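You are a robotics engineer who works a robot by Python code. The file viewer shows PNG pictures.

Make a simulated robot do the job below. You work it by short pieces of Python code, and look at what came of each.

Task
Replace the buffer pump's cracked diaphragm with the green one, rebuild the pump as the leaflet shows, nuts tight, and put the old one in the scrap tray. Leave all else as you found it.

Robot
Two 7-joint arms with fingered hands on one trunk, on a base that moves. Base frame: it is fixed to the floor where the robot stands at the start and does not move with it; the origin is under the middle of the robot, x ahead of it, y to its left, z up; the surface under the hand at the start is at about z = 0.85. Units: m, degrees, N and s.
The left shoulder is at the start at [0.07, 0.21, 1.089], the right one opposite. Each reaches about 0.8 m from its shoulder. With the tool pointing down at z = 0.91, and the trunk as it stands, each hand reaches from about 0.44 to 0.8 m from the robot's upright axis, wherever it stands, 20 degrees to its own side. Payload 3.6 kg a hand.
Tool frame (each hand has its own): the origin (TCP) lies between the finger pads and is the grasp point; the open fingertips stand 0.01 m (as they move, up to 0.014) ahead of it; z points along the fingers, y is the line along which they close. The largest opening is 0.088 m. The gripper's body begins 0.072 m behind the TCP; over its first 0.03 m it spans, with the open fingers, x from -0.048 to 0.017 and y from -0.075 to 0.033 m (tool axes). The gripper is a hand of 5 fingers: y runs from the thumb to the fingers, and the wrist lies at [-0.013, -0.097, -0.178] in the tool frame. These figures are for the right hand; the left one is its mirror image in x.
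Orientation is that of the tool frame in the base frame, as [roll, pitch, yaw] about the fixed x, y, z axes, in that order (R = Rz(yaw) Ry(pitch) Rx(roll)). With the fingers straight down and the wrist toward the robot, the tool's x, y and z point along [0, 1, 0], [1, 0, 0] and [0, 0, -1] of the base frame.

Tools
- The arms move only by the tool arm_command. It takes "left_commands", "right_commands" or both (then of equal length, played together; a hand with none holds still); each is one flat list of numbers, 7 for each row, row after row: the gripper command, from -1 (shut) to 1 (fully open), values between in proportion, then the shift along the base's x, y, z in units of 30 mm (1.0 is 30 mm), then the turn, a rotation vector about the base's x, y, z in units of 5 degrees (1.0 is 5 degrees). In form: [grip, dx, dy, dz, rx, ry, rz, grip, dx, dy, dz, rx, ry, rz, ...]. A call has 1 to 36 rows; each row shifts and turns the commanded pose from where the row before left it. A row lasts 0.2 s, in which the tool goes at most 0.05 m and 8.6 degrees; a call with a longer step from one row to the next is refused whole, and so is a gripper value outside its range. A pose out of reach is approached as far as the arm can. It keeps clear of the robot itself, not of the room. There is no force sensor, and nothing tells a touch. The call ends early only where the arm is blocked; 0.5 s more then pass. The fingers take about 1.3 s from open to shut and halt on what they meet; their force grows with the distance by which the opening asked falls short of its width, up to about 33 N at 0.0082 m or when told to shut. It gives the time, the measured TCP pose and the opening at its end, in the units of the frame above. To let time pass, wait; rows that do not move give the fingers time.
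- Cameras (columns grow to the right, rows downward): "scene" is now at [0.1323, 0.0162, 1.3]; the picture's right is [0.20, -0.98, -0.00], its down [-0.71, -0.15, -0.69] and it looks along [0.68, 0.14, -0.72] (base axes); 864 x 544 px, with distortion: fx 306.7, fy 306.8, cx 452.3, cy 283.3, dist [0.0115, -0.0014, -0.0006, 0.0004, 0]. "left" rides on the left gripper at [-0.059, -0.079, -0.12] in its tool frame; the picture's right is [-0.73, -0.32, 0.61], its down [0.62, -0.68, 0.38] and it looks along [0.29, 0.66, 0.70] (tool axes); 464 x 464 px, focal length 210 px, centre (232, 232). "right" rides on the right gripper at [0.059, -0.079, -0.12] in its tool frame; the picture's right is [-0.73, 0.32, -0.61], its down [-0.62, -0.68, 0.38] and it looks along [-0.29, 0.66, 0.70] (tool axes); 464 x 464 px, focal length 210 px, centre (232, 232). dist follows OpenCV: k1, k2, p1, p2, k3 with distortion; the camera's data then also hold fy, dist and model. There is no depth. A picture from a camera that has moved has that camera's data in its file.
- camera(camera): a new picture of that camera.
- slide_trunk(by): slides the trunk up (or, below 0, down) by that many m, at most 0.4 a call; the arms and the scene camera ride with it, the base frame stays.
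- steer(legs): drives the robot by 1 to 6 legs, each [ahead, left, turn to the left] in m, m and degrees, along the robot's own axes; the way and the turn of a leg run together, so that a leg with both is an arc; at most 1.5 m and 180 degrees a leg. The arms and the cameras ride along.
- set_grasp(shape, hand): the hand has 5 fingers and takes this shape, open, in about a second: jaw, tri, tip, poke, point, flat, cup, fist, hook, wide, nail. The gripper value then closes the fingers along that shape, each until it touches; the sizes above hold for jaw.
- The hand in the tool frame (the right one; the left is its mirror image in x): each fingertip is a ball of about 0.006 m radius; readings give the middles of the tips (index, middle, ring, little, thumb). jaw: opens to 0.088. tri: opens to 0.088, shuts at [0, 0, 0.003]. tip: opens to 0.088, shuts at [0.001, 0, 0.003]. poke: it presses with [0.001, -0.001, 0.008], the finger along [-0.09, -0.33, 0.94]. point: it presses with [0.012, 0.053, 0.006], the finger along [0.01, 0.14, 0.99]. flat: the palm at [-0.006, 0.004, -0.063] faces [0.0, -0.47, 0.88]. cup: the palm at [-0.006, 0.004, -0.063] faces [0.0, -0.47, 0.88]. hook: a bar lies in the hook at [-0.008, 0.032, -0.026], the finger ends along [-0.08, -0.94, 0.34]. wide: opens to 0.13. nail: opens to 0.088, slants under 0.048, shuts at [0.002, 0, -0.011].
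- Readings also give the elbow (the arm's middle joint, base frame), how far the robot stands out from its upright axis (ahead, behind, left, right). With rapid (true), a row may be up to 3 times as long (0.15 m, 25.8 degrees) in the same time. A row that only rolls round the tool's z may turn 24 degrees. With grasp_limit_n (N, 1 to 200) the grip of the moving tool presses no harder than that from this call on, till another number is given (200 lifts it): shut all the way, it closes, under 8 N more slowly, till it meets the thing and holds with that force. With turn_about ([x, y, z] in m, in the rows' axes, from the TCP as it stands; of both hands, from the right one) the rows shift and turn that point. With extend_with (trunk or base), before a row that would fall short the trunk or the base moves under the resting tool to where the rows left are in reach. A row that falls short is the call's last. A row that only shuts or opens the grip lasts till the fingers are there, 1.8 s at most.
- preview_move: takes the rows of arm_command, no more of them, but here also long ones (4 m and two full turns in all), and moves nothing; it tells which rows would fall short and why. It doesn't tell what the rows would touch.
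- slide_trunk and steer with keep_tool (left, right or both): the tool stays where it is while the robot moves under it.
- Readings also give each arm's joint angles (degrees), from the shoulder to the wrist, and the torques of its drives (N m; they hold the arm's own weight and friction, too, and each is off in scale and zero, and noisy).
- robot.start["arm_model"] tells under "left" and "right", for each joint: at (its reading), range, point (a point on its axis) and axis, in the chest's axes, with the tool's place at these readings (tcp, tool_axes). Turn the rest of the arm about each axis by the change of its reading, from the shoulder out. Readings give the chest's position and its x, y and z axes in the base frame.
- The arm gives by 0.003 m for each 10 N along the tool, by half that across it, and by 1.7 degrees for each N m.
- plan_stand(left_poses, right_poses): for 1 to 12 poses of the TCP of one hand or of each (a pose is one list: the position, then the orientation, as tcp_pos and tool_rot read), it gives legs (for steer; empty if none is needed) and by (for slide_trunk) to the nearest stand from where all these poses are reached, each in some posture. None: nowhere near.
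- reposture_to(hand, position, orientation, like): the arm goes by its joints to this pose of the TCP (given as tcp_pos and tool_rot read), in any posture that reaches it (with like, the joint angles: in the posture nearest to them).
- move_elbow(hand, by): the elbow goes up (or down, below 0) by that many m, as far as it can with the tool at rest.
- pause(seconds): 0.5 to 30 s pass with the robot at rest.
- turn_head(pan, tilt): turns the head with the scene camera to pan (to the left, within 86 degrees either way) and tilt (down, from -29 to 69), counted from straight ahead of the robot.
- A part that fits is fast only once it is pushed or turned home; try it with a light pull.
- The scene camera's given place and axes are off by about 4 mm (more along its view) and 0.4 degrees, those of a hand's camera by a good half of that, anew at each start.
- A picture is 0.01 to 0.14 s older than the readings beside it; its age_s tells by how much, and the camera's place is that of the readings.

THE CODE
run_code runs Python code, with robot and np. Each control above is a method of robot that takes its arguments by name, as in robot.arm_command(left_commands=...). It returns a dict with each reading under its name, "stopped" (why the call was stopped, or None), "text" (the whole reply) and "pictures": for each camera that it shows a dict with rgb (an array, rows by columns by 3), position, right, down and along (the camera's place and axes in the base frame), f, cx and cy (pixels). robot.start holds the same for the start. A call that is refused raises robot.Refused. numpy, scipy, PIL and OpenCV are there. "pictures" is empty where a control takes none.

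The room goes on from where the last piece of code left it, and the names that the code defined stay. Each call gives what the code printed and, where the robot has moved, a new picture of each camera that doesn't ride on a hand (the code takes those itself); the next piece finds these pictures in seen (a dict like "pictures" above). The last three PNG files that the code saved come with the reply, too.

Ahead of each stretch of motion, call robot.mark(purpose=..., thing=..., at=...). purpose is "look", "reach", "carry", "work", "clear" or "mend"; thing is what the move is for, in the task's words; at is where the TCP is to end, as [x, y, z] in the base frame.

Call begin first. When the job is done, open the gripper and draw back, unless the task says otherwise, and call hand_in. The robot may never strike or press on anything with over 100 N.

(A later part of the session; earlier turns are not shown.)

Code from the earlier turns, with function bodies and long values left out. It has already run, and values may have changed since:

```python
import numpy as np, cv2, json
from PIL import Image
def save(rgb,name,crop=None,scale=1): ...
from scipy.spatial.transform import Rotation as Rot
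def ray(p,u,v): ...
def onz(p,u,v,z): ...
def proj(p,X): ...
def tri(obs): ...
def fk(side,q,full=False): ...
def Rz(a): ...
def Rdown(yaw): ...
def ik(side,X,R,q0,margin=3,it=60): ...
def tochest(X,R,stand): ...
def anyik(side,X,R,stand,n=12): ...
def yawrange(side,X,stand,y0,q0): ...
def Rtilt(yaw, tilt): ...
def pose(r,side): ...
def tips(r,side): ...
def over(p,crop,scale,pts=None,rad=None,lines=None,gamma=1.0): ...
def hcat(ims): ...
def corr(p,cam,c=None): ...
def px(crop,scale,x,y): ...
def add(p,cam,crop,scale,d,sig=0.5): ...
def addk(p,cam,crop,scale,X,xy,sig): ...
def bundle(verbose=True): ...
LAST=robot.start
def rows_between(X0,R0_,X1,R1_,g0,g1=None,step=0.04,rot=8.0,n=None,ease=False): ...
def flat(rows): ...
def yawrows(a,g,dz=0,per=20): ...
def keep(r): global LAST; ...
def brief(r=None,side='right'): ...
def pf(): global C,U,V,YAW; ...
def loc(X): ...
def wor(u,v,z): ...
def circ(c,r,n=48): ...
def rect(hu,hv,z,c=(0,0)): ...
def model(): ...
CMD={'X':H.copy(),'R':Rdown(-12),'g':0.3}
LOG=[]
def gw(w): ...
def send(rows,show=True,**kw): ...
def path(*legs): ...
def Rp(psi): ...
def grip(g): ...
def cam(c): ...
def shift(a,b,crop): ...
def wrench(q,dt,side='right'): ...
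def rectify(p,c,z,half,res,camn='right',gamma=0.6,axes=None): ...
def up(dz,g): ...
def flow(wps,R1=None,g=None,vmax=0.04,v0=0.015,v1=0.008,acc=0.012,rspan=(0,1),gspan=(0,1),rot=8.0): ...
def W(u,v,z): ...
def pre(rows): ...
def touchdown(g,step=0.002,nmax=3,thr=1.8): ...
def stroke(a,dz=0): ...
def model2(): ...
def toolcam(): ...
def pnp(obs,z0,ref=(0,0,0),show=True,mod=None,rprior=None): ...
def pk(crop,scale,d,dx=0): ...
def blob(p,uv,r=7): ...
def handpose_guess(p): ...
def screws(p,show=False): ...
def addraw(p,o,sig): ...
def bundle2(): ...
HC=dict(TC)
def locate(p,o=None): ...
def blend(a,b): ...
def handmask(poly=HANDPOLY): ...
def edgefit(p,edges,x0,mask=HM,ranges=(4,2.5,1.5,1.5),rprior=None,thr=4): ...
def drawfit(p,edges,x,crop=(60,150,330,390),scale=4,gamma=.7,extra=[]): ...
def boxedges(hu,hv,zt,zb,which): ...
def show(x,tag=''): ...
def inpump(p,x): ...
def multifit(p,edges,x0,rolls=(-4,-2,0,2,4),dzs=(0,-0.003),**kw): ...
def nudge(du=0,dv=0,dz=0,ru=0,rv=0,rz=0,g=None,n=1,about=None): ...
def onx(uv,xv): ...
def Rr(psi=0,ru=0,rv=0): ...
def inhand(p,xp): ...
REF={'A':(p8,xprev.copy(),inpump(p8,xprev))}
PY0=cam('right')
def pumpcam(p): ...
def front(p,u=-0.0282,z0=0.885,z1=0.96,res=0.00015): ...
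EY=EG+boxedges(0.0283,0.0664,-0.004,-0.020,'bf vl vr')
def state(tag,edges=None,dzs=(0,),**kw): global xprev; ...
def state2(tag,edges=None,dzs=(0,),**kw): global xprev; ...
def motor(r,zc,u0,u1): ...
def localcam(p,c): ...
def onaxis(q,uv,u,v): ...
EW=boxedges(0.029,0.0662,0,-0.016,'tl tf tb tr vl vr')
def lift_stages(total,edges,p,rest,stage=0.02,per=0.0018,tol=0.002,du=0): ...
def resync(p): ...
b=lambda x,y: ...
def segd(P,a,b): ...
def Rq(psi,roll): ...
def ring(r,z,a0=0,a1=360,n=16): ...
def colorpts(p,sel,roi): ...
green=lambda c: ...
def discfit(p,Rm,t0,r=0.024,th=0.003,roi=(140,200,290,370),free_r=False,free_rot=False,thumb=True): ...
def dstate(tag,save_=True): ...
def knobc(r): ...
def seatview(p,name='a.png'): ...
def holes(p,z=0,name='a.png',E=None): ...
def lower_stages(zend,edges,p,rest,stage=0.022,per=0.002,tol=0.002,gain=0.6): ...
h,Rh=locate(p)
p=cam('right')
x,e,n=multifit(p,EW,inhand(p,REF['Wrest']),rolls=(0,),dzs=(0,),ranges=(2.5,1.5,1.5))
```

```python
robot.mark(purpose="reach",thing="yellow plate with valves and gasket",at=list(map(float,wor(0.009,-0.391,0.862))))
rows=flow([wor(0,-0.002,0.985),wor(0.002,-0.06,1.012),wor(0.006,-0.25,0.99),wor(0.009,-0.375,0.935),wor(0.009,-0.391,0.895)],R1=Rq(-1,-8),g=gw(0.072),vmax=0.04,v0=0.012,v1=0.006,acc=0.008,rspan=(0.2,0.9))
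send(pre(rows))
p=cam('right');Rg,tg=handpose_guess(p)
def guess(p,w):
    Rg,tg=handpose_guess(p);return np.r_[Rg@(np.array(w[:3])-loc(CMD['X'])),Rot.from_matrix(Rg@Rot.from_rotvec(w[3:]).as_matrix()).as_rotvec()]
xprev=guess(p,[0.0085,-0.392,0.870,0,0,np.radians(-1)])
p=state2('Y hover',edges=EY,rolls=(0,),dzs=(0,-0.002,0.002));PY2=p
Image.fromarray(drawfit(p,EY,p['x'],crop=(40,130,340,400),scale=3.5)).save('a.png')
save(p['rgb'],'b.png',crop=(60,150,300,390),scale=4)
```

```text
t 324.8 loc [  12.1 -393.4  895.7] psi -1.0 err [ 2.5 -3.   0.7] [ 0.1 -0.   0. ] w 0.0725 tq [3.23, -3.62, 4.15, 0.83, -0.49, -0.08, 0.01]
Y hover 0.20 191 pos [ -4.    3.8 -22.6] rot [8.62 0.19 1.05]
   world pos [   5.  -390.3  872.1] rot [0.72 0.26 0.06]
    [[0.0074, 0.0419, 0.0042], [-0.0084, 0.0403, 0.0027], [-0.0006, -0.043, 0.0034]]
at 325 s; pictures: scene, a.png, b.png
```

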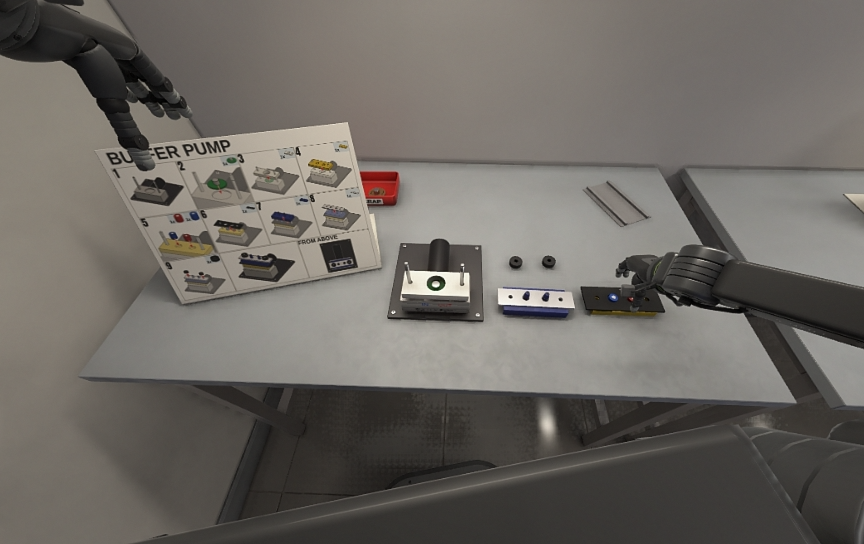

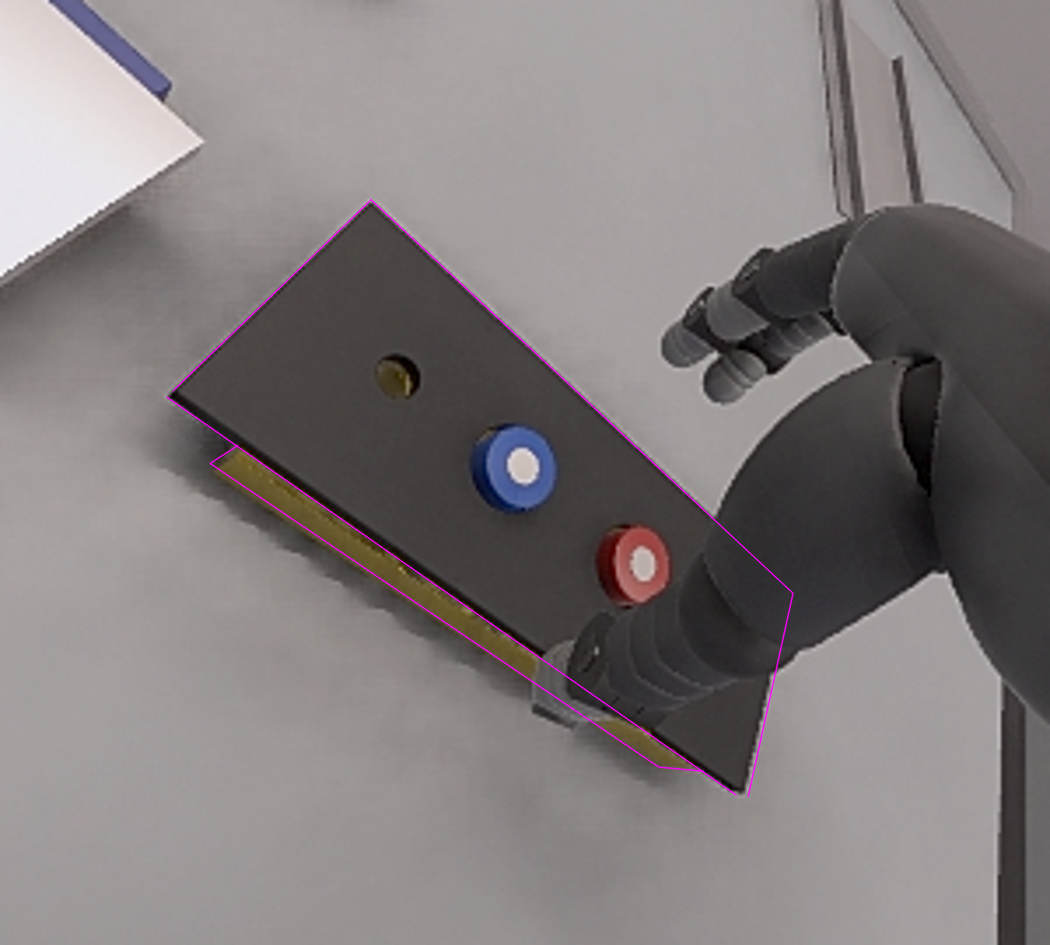

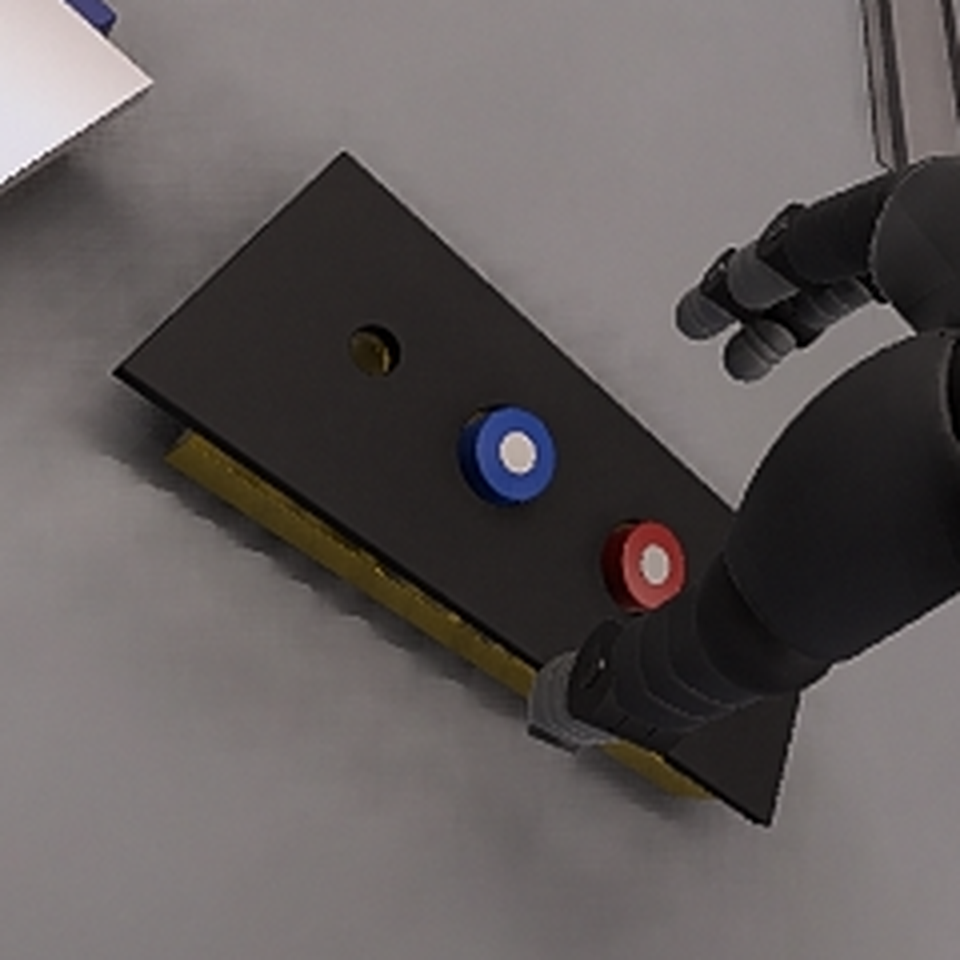

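```python
def worldcam(p,X=None):
    Rg,tg=handpose_guess(p);h=loc(p['cmd'][0]) if X is None else X;q=dict(HC);q['position']=h+Rg.T@HC['position']
    for k in('right','down','along'): q[k]=Rg.T@HC[k]
    q['rgb']=p['rgb'];return q
def topview(q,c,z,half=(0.045,0.095),res=0.0002,gamma=0.5):
    us=np.arange(half[0],-half[0],-res);vs=np.arange(half[1],-half[1],-res)
    UU,VV=np.meshgrid(us,vs,indexing='ij');Pn=np.stack([UU+c[0],VV+c[1],0*UU+z],-1).reshape(-1,3)
    uv=proj(q,Pn).reshape(*UU.shape,2).astype(np.float32)
    im=cv2.remap((255*(q['rgb']/255.)**gamma).astype(np.uint8),uv[...,0],uv[...,1],cv2.INTER_CUBIC)
    def T(u,v): return (int((half[1]-v)/res),int((half[0]-u)/res))
    return im,T
q=worldcam(PY2);c=(0.0065,-0.3915);ims=[]
for z in (0.870,0.850):
    im,T=topview(q,c,z)
    if z>0.86:
        cv2.rectangle(im,T(0.028,0.079),T(-0.028,-0.079),(255,0,255),1)
        for v in(0.052,-0.052): cv2.circle(im,T(0,v),int(0.00475/0.0002),(255,0,255),1)
    else: cv2.rectangle(im,T(0.028,0.066),T(-0.028,-0.066),(255,0,255),1)
    ims.append(im)
Image.fromarray(np.vstack(ims)).save('a.png')
ims=[]
q=pumpcam(PY0)
for z in (0.936,0.916):
    im,T=topview(q,(0,0),z)
    if z>0.93:
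        cv2.rectangle(im,T(0.028,0.079),T(-0.028,-0.079),(255,0,255),1)
        for v in(0.052,-0.052): cv2.circle(im,T(0,v),int(0.00475/0.0002),(255,0,255),1)
    else: cv2.rectangle(im,T(0.028,0.066),T(-0.028,-0.066),(255,0,255),1)
    ims.append(im)
Image.fromarray(np.vstack(ims)).save('b.png')
```

```text
at 325 s; pictures: a.png, b.png
```

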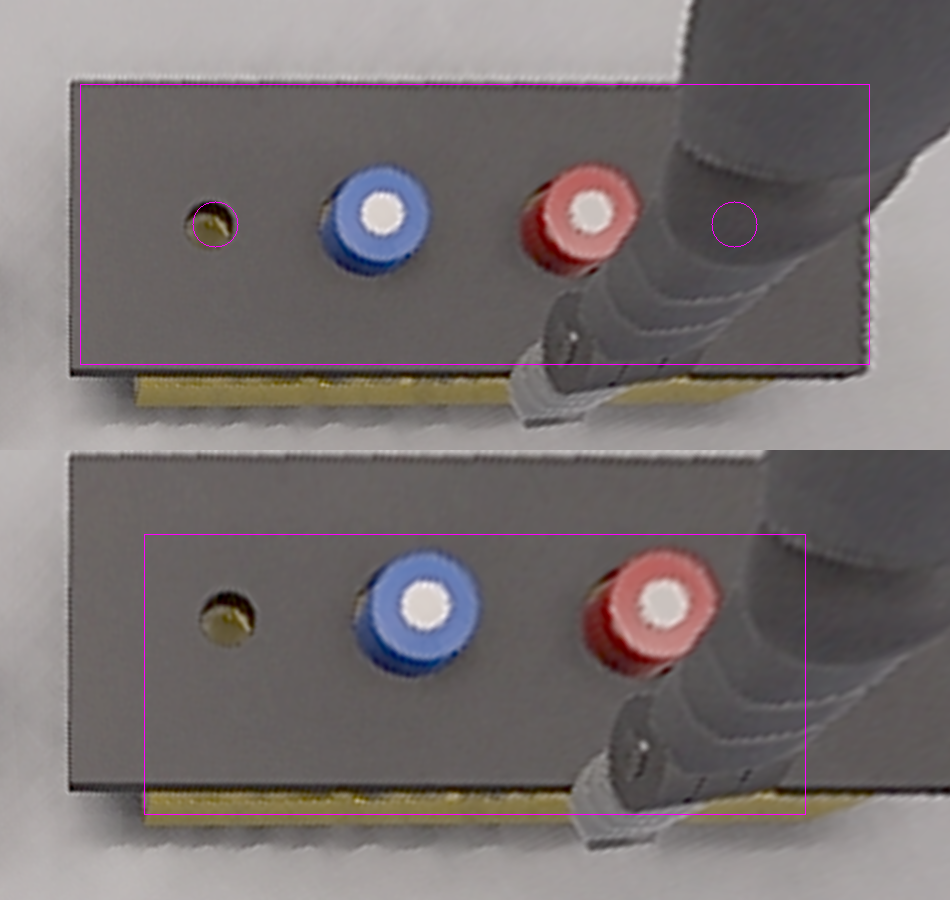

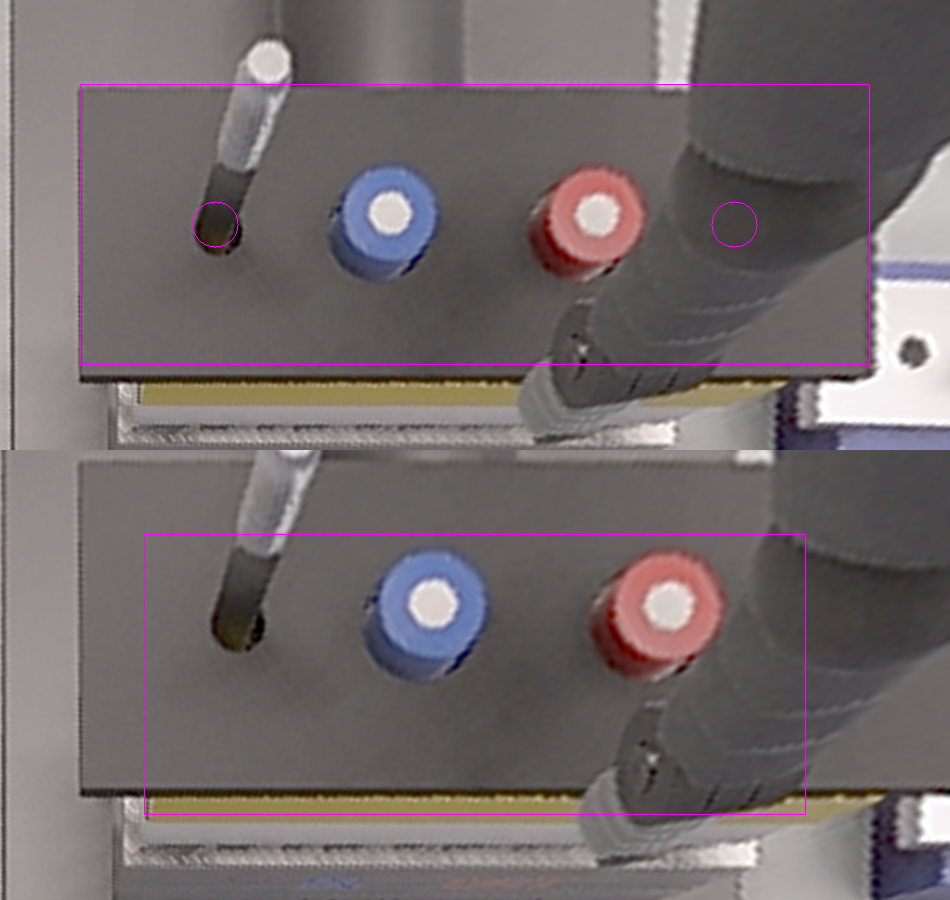

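```python
tb=np.array(LOG[-1][5])
send(flow([wor(0.0066,-0.3896,0.878),wor(0.0066,-0.3896,0.8625)],R1=Rq(-0.5,-8),vmax=0.012,v0=0.006,v1=0.003,acc=0.003))
xprev=guess(cam('right'),[0.006,-0.3904,0.870,0,0,0])
p=state2('Y open',edges=EY,rolls=(0,),dzs=(0,-0.002,0.002))
print('dF',wrench(LAST['right_joint angles'],np.array(LOG[-1][5])-tb)[:3])
q=worldcam(p);im,T=topview(q,loc(CMD['X']),0.870);cv2.rectangle(im,T(0.028,0.079),T(-0.028,-0.079),(255,0,255),1)
Image.fromarray(im).save('b.png')
Image.fromarray(drawfit(p,EY,p['x'],crop=(40,110,340,400),scale=3.2)).save('a.png')
```

```text
t 327.0 loc [   8.5 -391.3  862.9] psi -0.4 err [ 1.5 -2.1  0.4] [-0.1  0.1  0.1] w 0.0725 tq [3.55, -3.21, 4.04, 1.49, -0.33, 0.07, 0.04]
Y open 0.25 172 pos [-0.8 -2.8  9.3] rot [9.22 0.68 0.93]
   world pos [   5.8 -391.   872.1] rot [1.12 0.84 0.48]
    [[0.0074, 0.0419, 0.0042], [-0.0084, 0.0403, 0.0027], [-0.0006, -0.043, 0.0034]]
dF [ 3.1187 -0.6303 -3.3451]
at 327 s; pictures: scene, b.png, a.png
```

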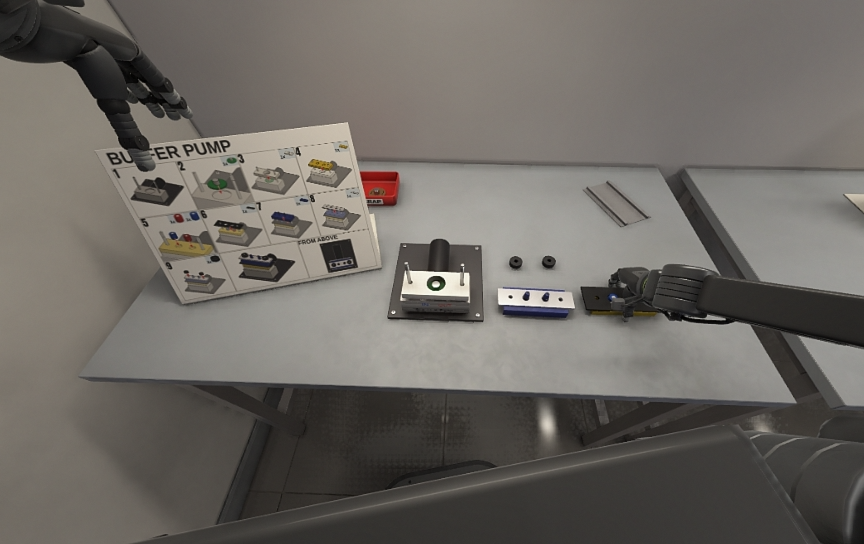

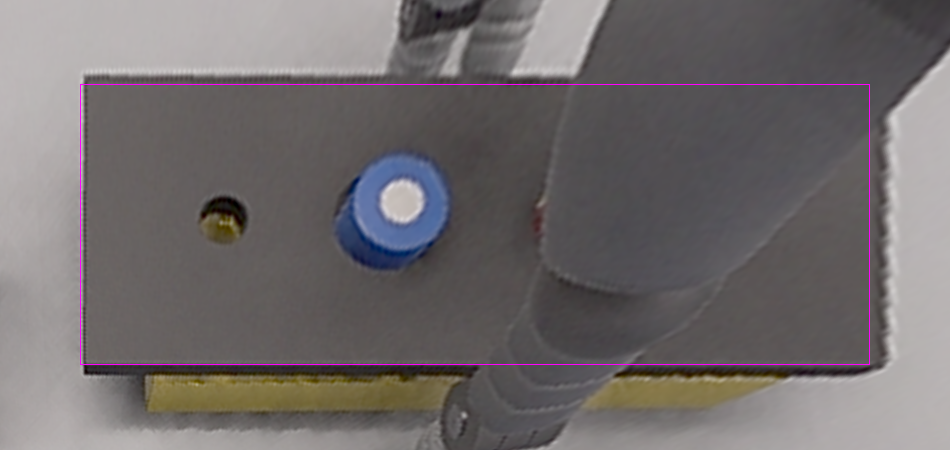

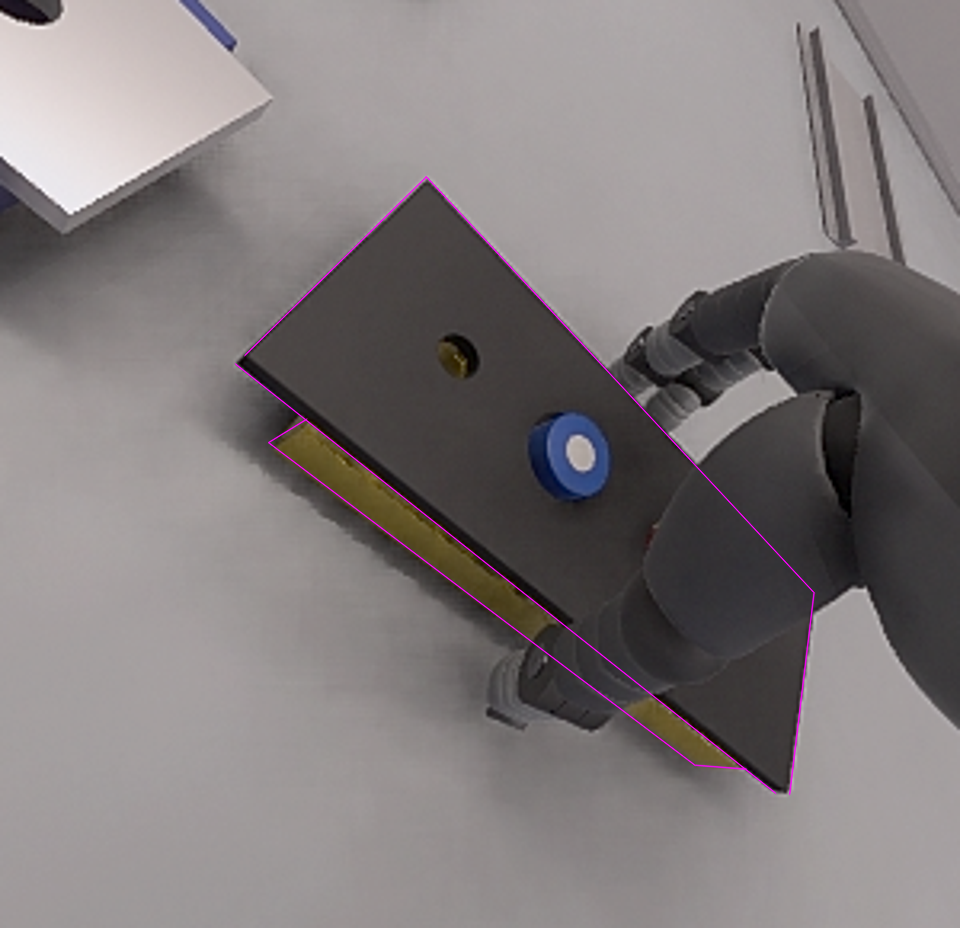

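```python
send(nudge(dv=-0.0012)+grip(-1)*3,grasp_limit_n=14)
p=state2('Y shut',edges=EY,rolls=(-1,1),dzs=(0,-0.002))
robot.mark(purpose="carry",thing="yellow plate with valves and gasket",at=list(map(float,wor(0,0.001,0.927))))
send(flow([CMD['X']+[0,0,0.03]],vmax=0.008,v0=0.002,v1=0.006,acc=0.002))
p=state2('Y lifted',edges=EY,rolls=(-2,0,2),dzs=(0,-0.002))
Image.fromarray(drawfit(p,EY,p['x'],crop=(40,110,340,400),scale=3.2)).save('a.png');PY3=p
```

```text
t 329.0 loc [   8.4 -391.7  863.1] psi -0.4 err [ 1.6 -1.3  0.6] [0.  0.1 0.1] w 0.049 tq [3.7, -2.94, 4.12, 1.22, -0.43, 0.0, 0.02]
Y shut 0.14 180 pos [-0.9 -2.4  8.2] rot [ 8.41 -0.78  0.49]
   world pos [   5.7 -392.1  871. ] rot [ 0.41 -0.64  0.15]
    [[0.0066, 0.03, 0.0026], [-0.0063, 0.0287, 0.0026], [0.0004, -0.0314, 0.0026]]
t 330.7 loc [   7.  -391.6  892.5] psi -0.4 err [ 0.2 -0.9 -0. ] [0.  0.1 0.1] w 0.0461 tq [4.28, -2.72, 4.55, 1.21, -0.5, -0.02, -0.02]
Y lifted 0.21 178 pos [-1.  -2.6  8. ] rot [ 9.33 -1.04  0.09]
   world pos [   5.6 -392.3  900.8] rot [ 1.33 -0.93 -0.23]
    [[0.0066, 0.03, 0.0026], [-0.0083, 0.029, 0.003], [-0.0001, -0.0314, 0.0018]]
at 331 s; pictures: scene, a.png
```

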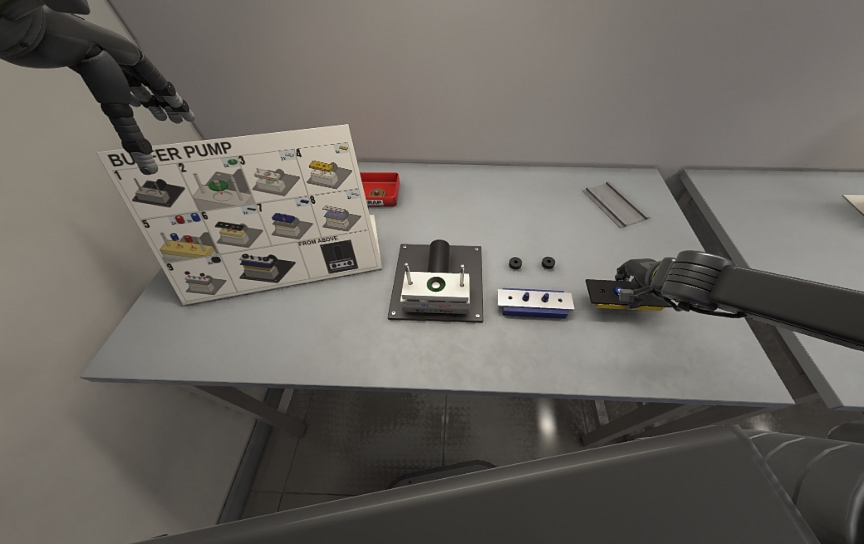

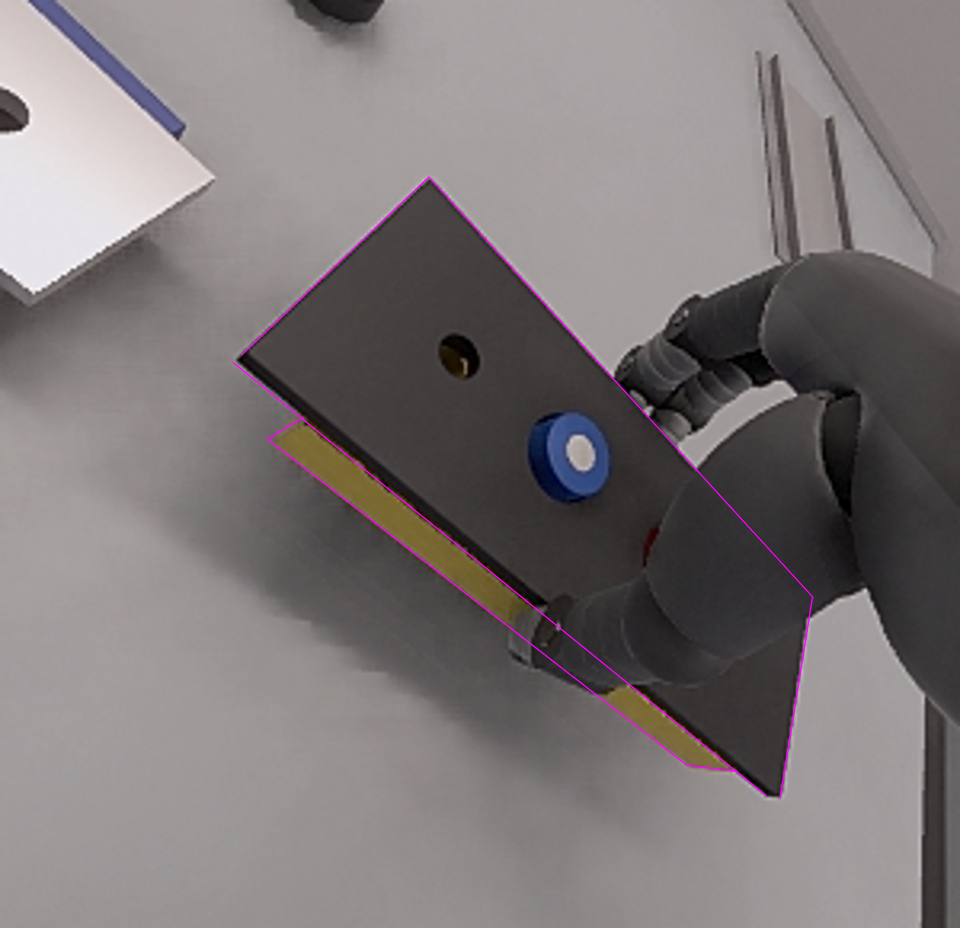

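```python
print([(l[0],l[4]) for l in LOG if 200<l[0]<224])
rows=flow([wor(0.006,-0.378,0.945),wor(0.004,-0.30,0.997),wor(0.002,-0.17,1.013),wor(0,-0.025,1.010),wor(0,0.002,0.9965)],R1=Rq(-0.1,-8.8),vmax=0.022,v0=0.005,v1=0.003,acc=0.003)
send(pre(rows))
p=state('Y hover',edges=EY,rolls=(-2,0,2),dzs=(0,-0.002));PY4=p
holes(p,E=EY)
```

```text
[(200.6, 0.0739), (201.6, 0.0739), (203.7, 0.0523), (205.3, 0.0491), (208.0, 0.0491), (210.8, 0.0444), (213.5, 0.044), (220.2, 0.0455), (221.6, 0.046), (223.1, 0.0725)]
t 337.1 loc [  0.6   0.8 997.6] psi 0.0 err [ 0.3 -1.3  1.1] [0.3 0.1 0.1] w 0.0466 tq [9.24, 1.46, 3.66, -1.0, -0.72, 0.27, 0.02]
Y hover 0.21 176 pos [-1.3 -2.4  7.8] rot [ 8.72 -1.78  0.19]
   pump pos [  -1.3    0.2 1004.6] rot [ 0.23 -1.58  0.34]
   F [-0.48 -0.17 -1.36] [[0.0071, 0.029, 0.0031], [-0.0068, 0.0289, 0.0028], [0.0008, -0.0314, 0.0032]]
at 337 s; pictures: scene, a.png
```

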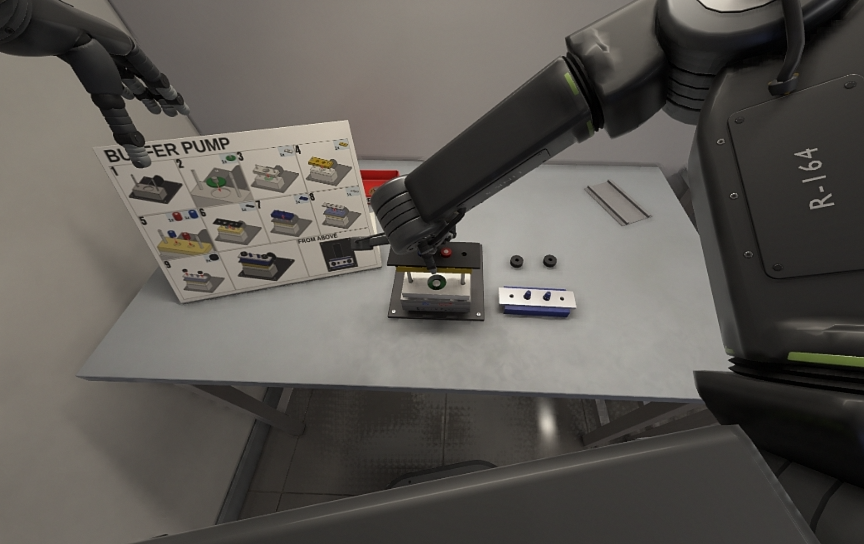

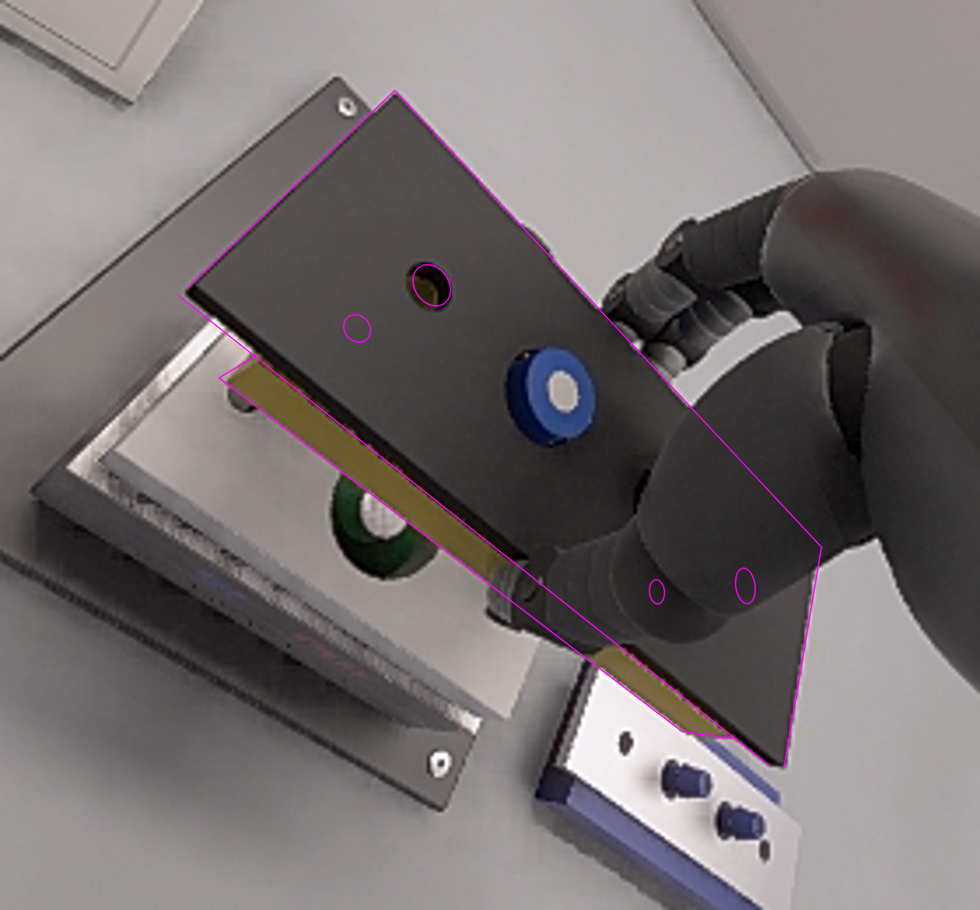

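```python
RY=np.r_[-0.001,0.0002,0.936,np.radians([0,-1.6,0.1])]
send(nudge(du=0.0005,dz=-0.003,rz=-0.2,ru=-0.2)+nudge(dz=-0.016,n=9))
p1=state('Y on tips',edges=EY,rolls=(-2,0,2),dzs=(0,0.002));holes(p1,E=EY);p=p1
if abs(p1['x'][2]-PY4['x'][2])<0.0015 and abs(np.degrees(p1['w'][3]))<1.5:
    e=p1['w']-RY;du,dv=np.clip(-e[:2]*0.5,-0.0008,0.0008)
    send(nudge(du=du,dv=dv,dz=-0.016,ru=float(-np.degrees(e[3])*0.6),n=9))
    p=state('Y through',edges=EY,rolls=(-2,0,2),dzs=(0,0.002));holes(p,E=EY,name='b.png')
```

```text
t 339.5 loc [  1.8   2.3 977.5] psi 0.0 err [ 1.3 -0.  -0. ] [-0.2  0.2  0.3] w 0.0466 tq [9.05, 1.22, 3.68, -1.0, -0.73, 0.26, -0.01]
Y on tips 0.23 165 pos [-1.5 -2.4  8.1] rot [ 8.79 -2.02  0.2 ]
   pump pos [ -0.7   1.9 985.1] rot [-0.4  -1.81  0.36]
   F [-0.51 -0.28 -1.15] [[0.0071, 0.029, 0.0031], [-0.0068, 0.0289, 0.0028], [0.0008, -0.0314, 0.0032]]
t 341.9 loc [  3.3   1.6 960.3] psi -0.1 err [ 2.9 -0.3 -1.2] [ 0.  -0.1  0.2] w 0.0447 tq [9.3, 1.36, 3.41, -1.01, -0.84, 0.42, 0.02]
Y through 0.24 177 pos [-0.9 -1.7  6.1] rot [ 7.68 -0.46 -0.13]
   pump pos [  0.2   1.5 967.2] rot [-1.01 -0.58 -0.19]
   F [-1.04  0.24 -1.21] [[0.0074, 0.0282, 0.0039], [-0.0069, 0.0281, 0.0033], [0.0003, -0.0306, 0.003]]
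at 342 s; pictures: scene, a.png, b.png
```

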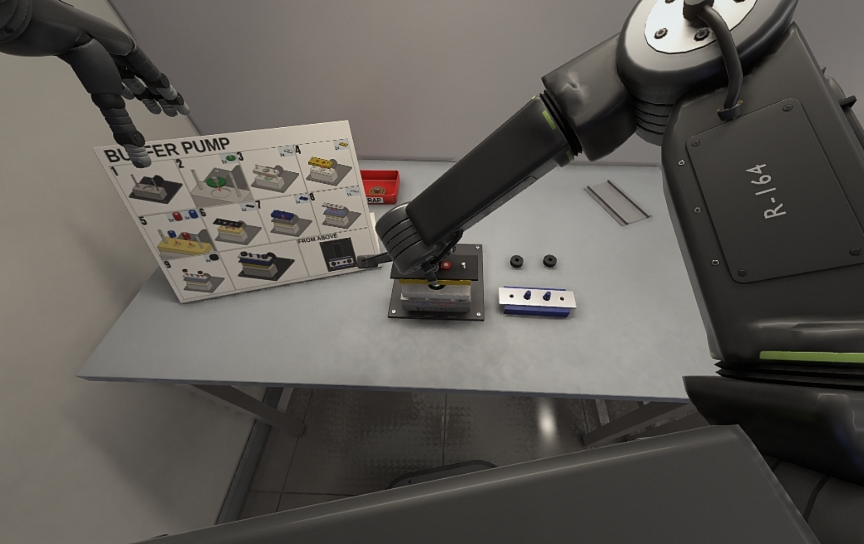

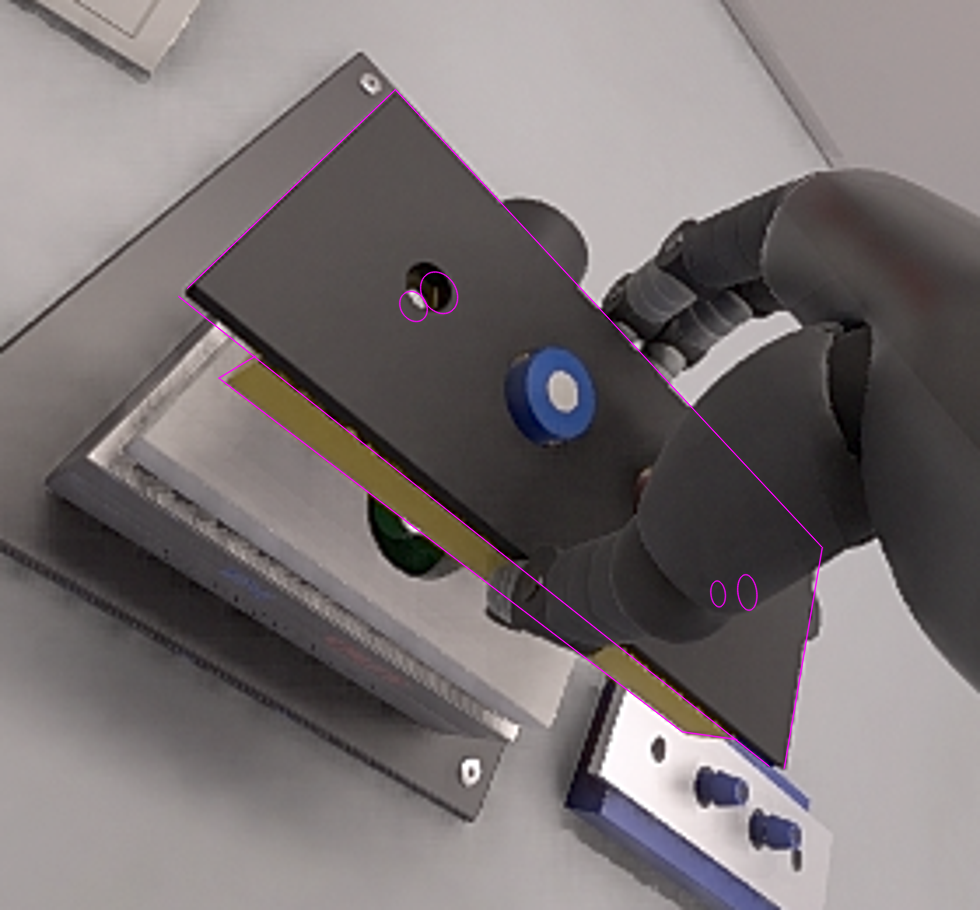

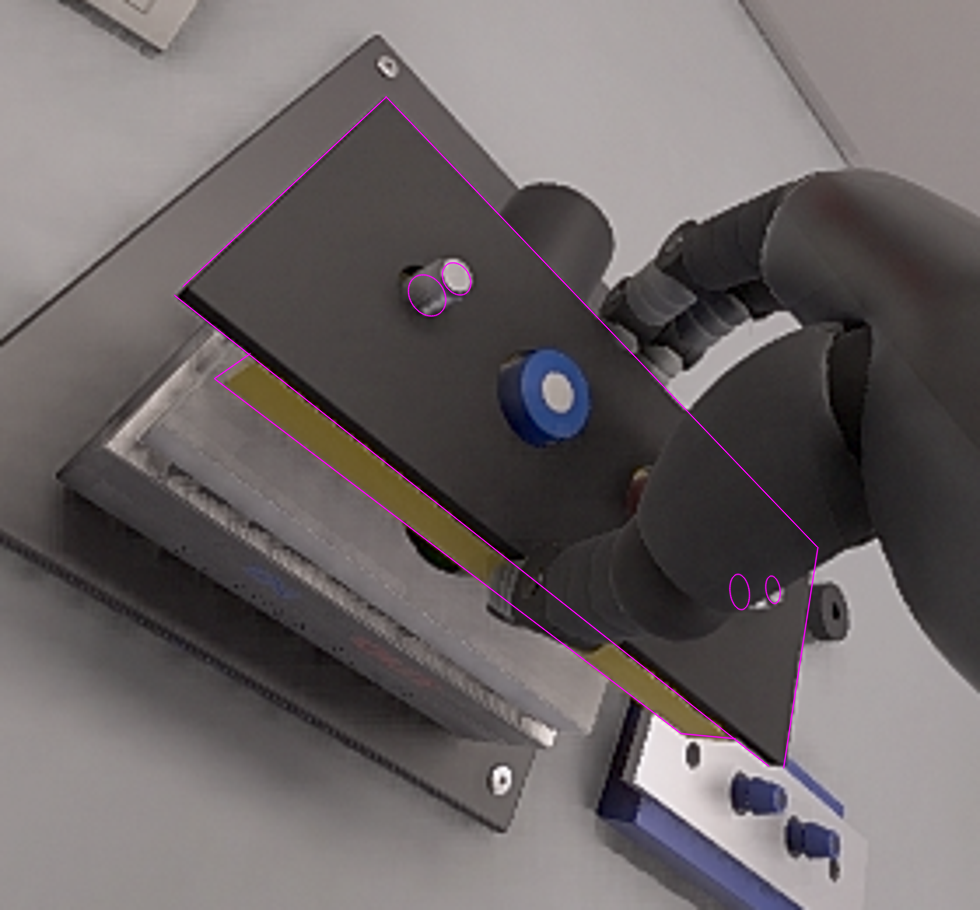

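```python
RY=np.r_[-0.0007,0.0006,0.936,np.radians([0,-1.6,0.1])]
o=lower_stages(0.9365,EY,p,RY,stage=0.016,per=0.002,tol=0.0025,gain=0.7);p=o[-1]
holes(p,E=EY)
```

```text
stage0 0.22 172 pos [-1.  -1.5  6.4] rot [13.   -0.81 -0.6 ]
   pump pos [ -0.3   0.6 953.1] rot [ 4.79 -1.05 -0.87]
   F [ 1.44  2.87 -1.  ] [[0.0074, 0.0282, 0.0039], [-0.0069, 0.0281, 0.0033], [0.001, -0.0309, 0.0029]]
CHECK
at 344 s; pictures: scene, a.png
```

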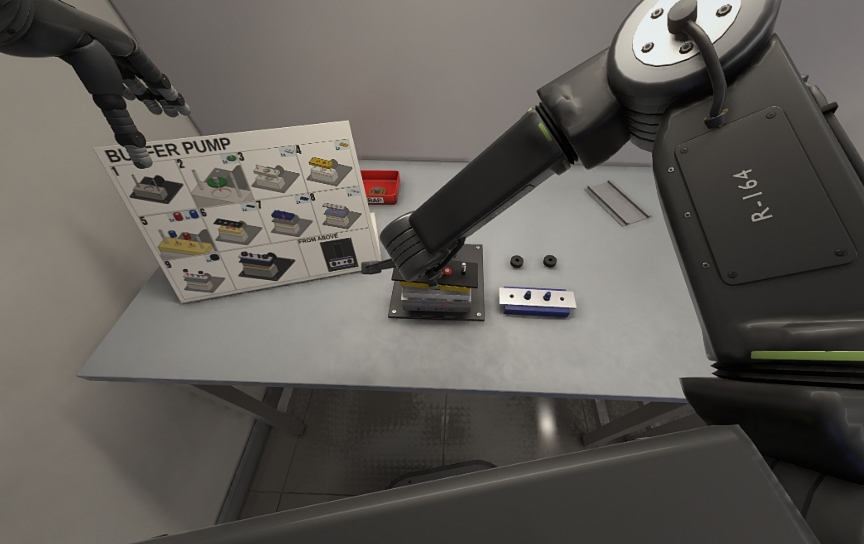

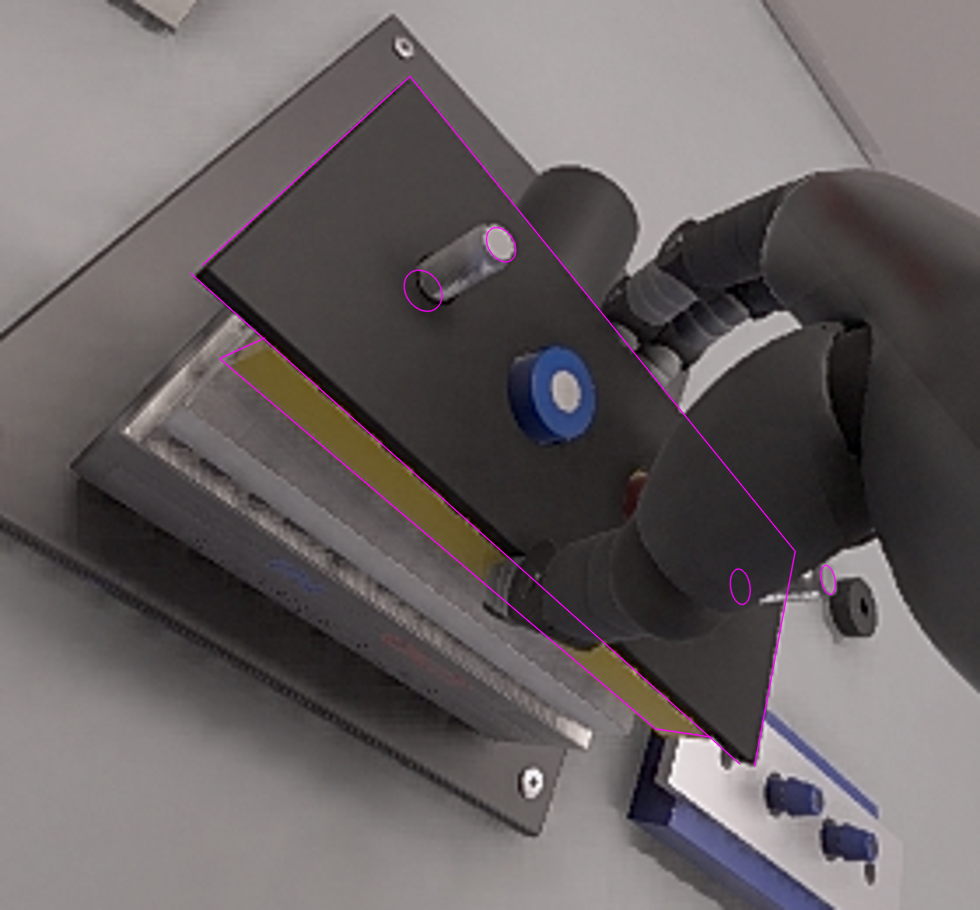

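```python
send(nudge(du=0.0002,dv=0.0008,dz=-0.0005,ru=-4.5,rz=0.3,about=(0,0,-0.004),n=4))
p=state('Y level',edges=EY,rolls=(-4,-2,0,2),dzs=(0,0.002));holes(p,E=EY)
```

```text
t 345.2 loc [  1.8   0.2 945.6] psi -0.1 err [ 1.5 -1.9 -0.1] [ 0.3 -0.2 -0.1] w 0.0446 tq [9.29, 0.89, 3.13, -1.08, -0.39, 0.58, -0.04]
Y level 0.17 174 pos [-1.  -1.6  6.7] rot [11.82 -0.94 -0.59]
   pump pos [ -1.    0.7 951.7] rot [-0.31 -1.06 -0.5 ]
   F [ 0.59  1.09 -1.89] [[0.0074, 0.0282, 0.0039], [-0.0069, 0.0281, 0.0033], [0.001, -0.0309, 0.0029]]
at 345 s; pictures: scene, a.png
```

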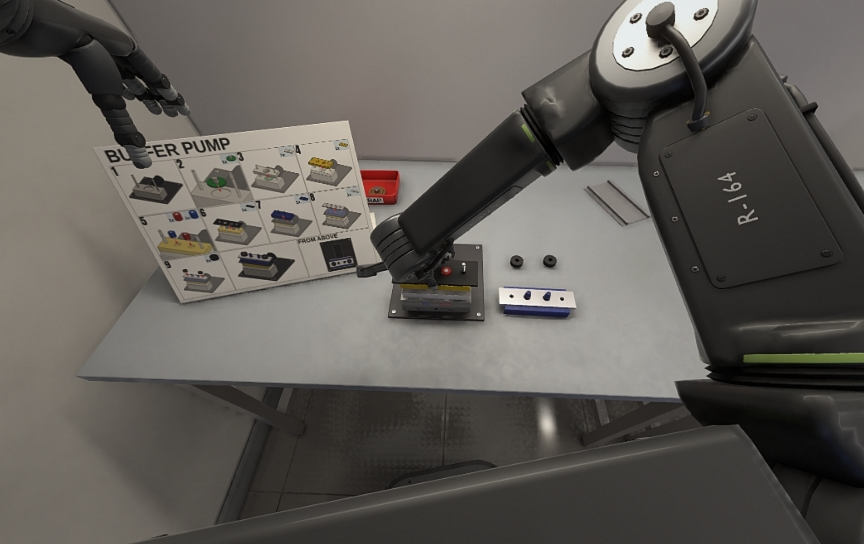

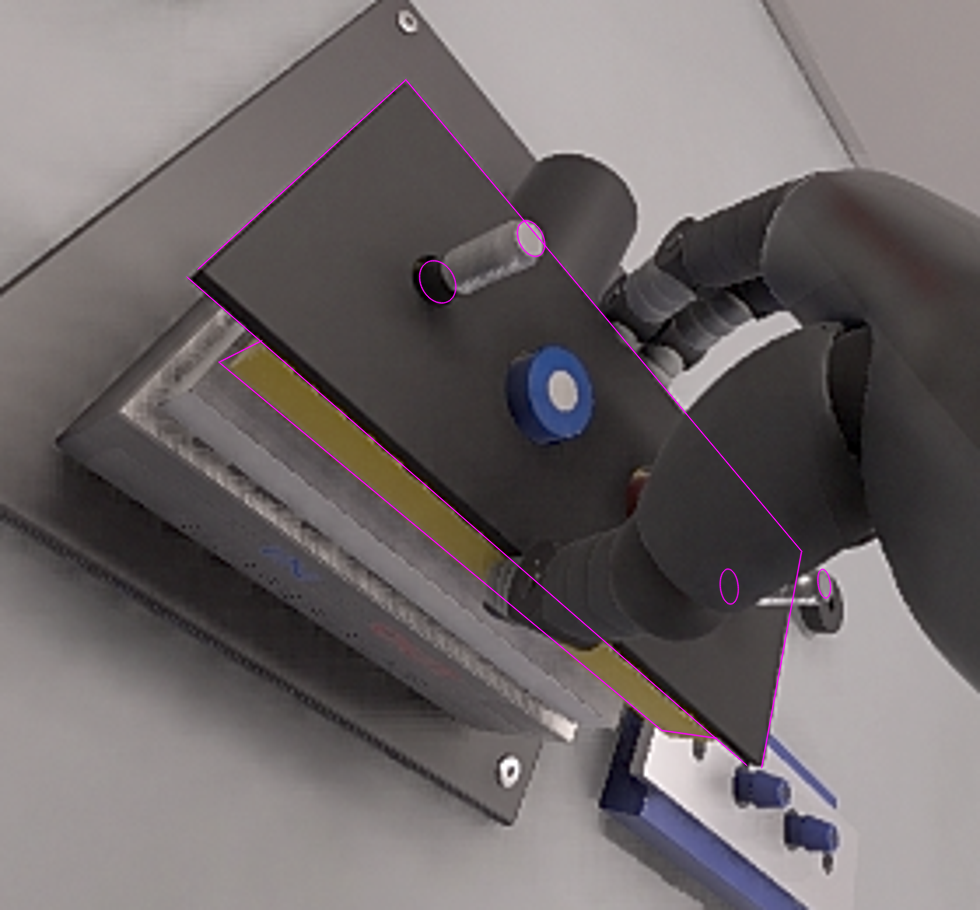

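```python
send(nudge(du=0.0004,dv=0.0006,dz=-0.002,rz=0.3)+nudge(dz=-0.0145,n=8))
p=state('Y seat',edges=EY,rolls=(-2,0,2),dzs=(0,0.002));holes(p,E=EY)
```

```text
t 347.3 loc [  1.5   1.6 930.6] psi 0.3 err [ 1.  -1.   1.4] [ 0.1 -0.1  0. ] w 0.0446 tq [9.16, 0.19, 3.34, -0.57, -0.61, 0.33, 0.03]
Y seat 0.31 173 pos [-2.1 -2.3  7.9] rot [13.23  0.61  0.07]
   pump pos [ -1.5   2.  938.3] rot [0.91 0.54 0.39]
   F [ 0.36 -0.23 -1.02] [[0.0074, 0.0282, 0.0039], [-0.0084, 0.0282, 0.0026], [0.001, -0.0309, 0.0029]]
at 347 s; pictures: scene, a.png
```

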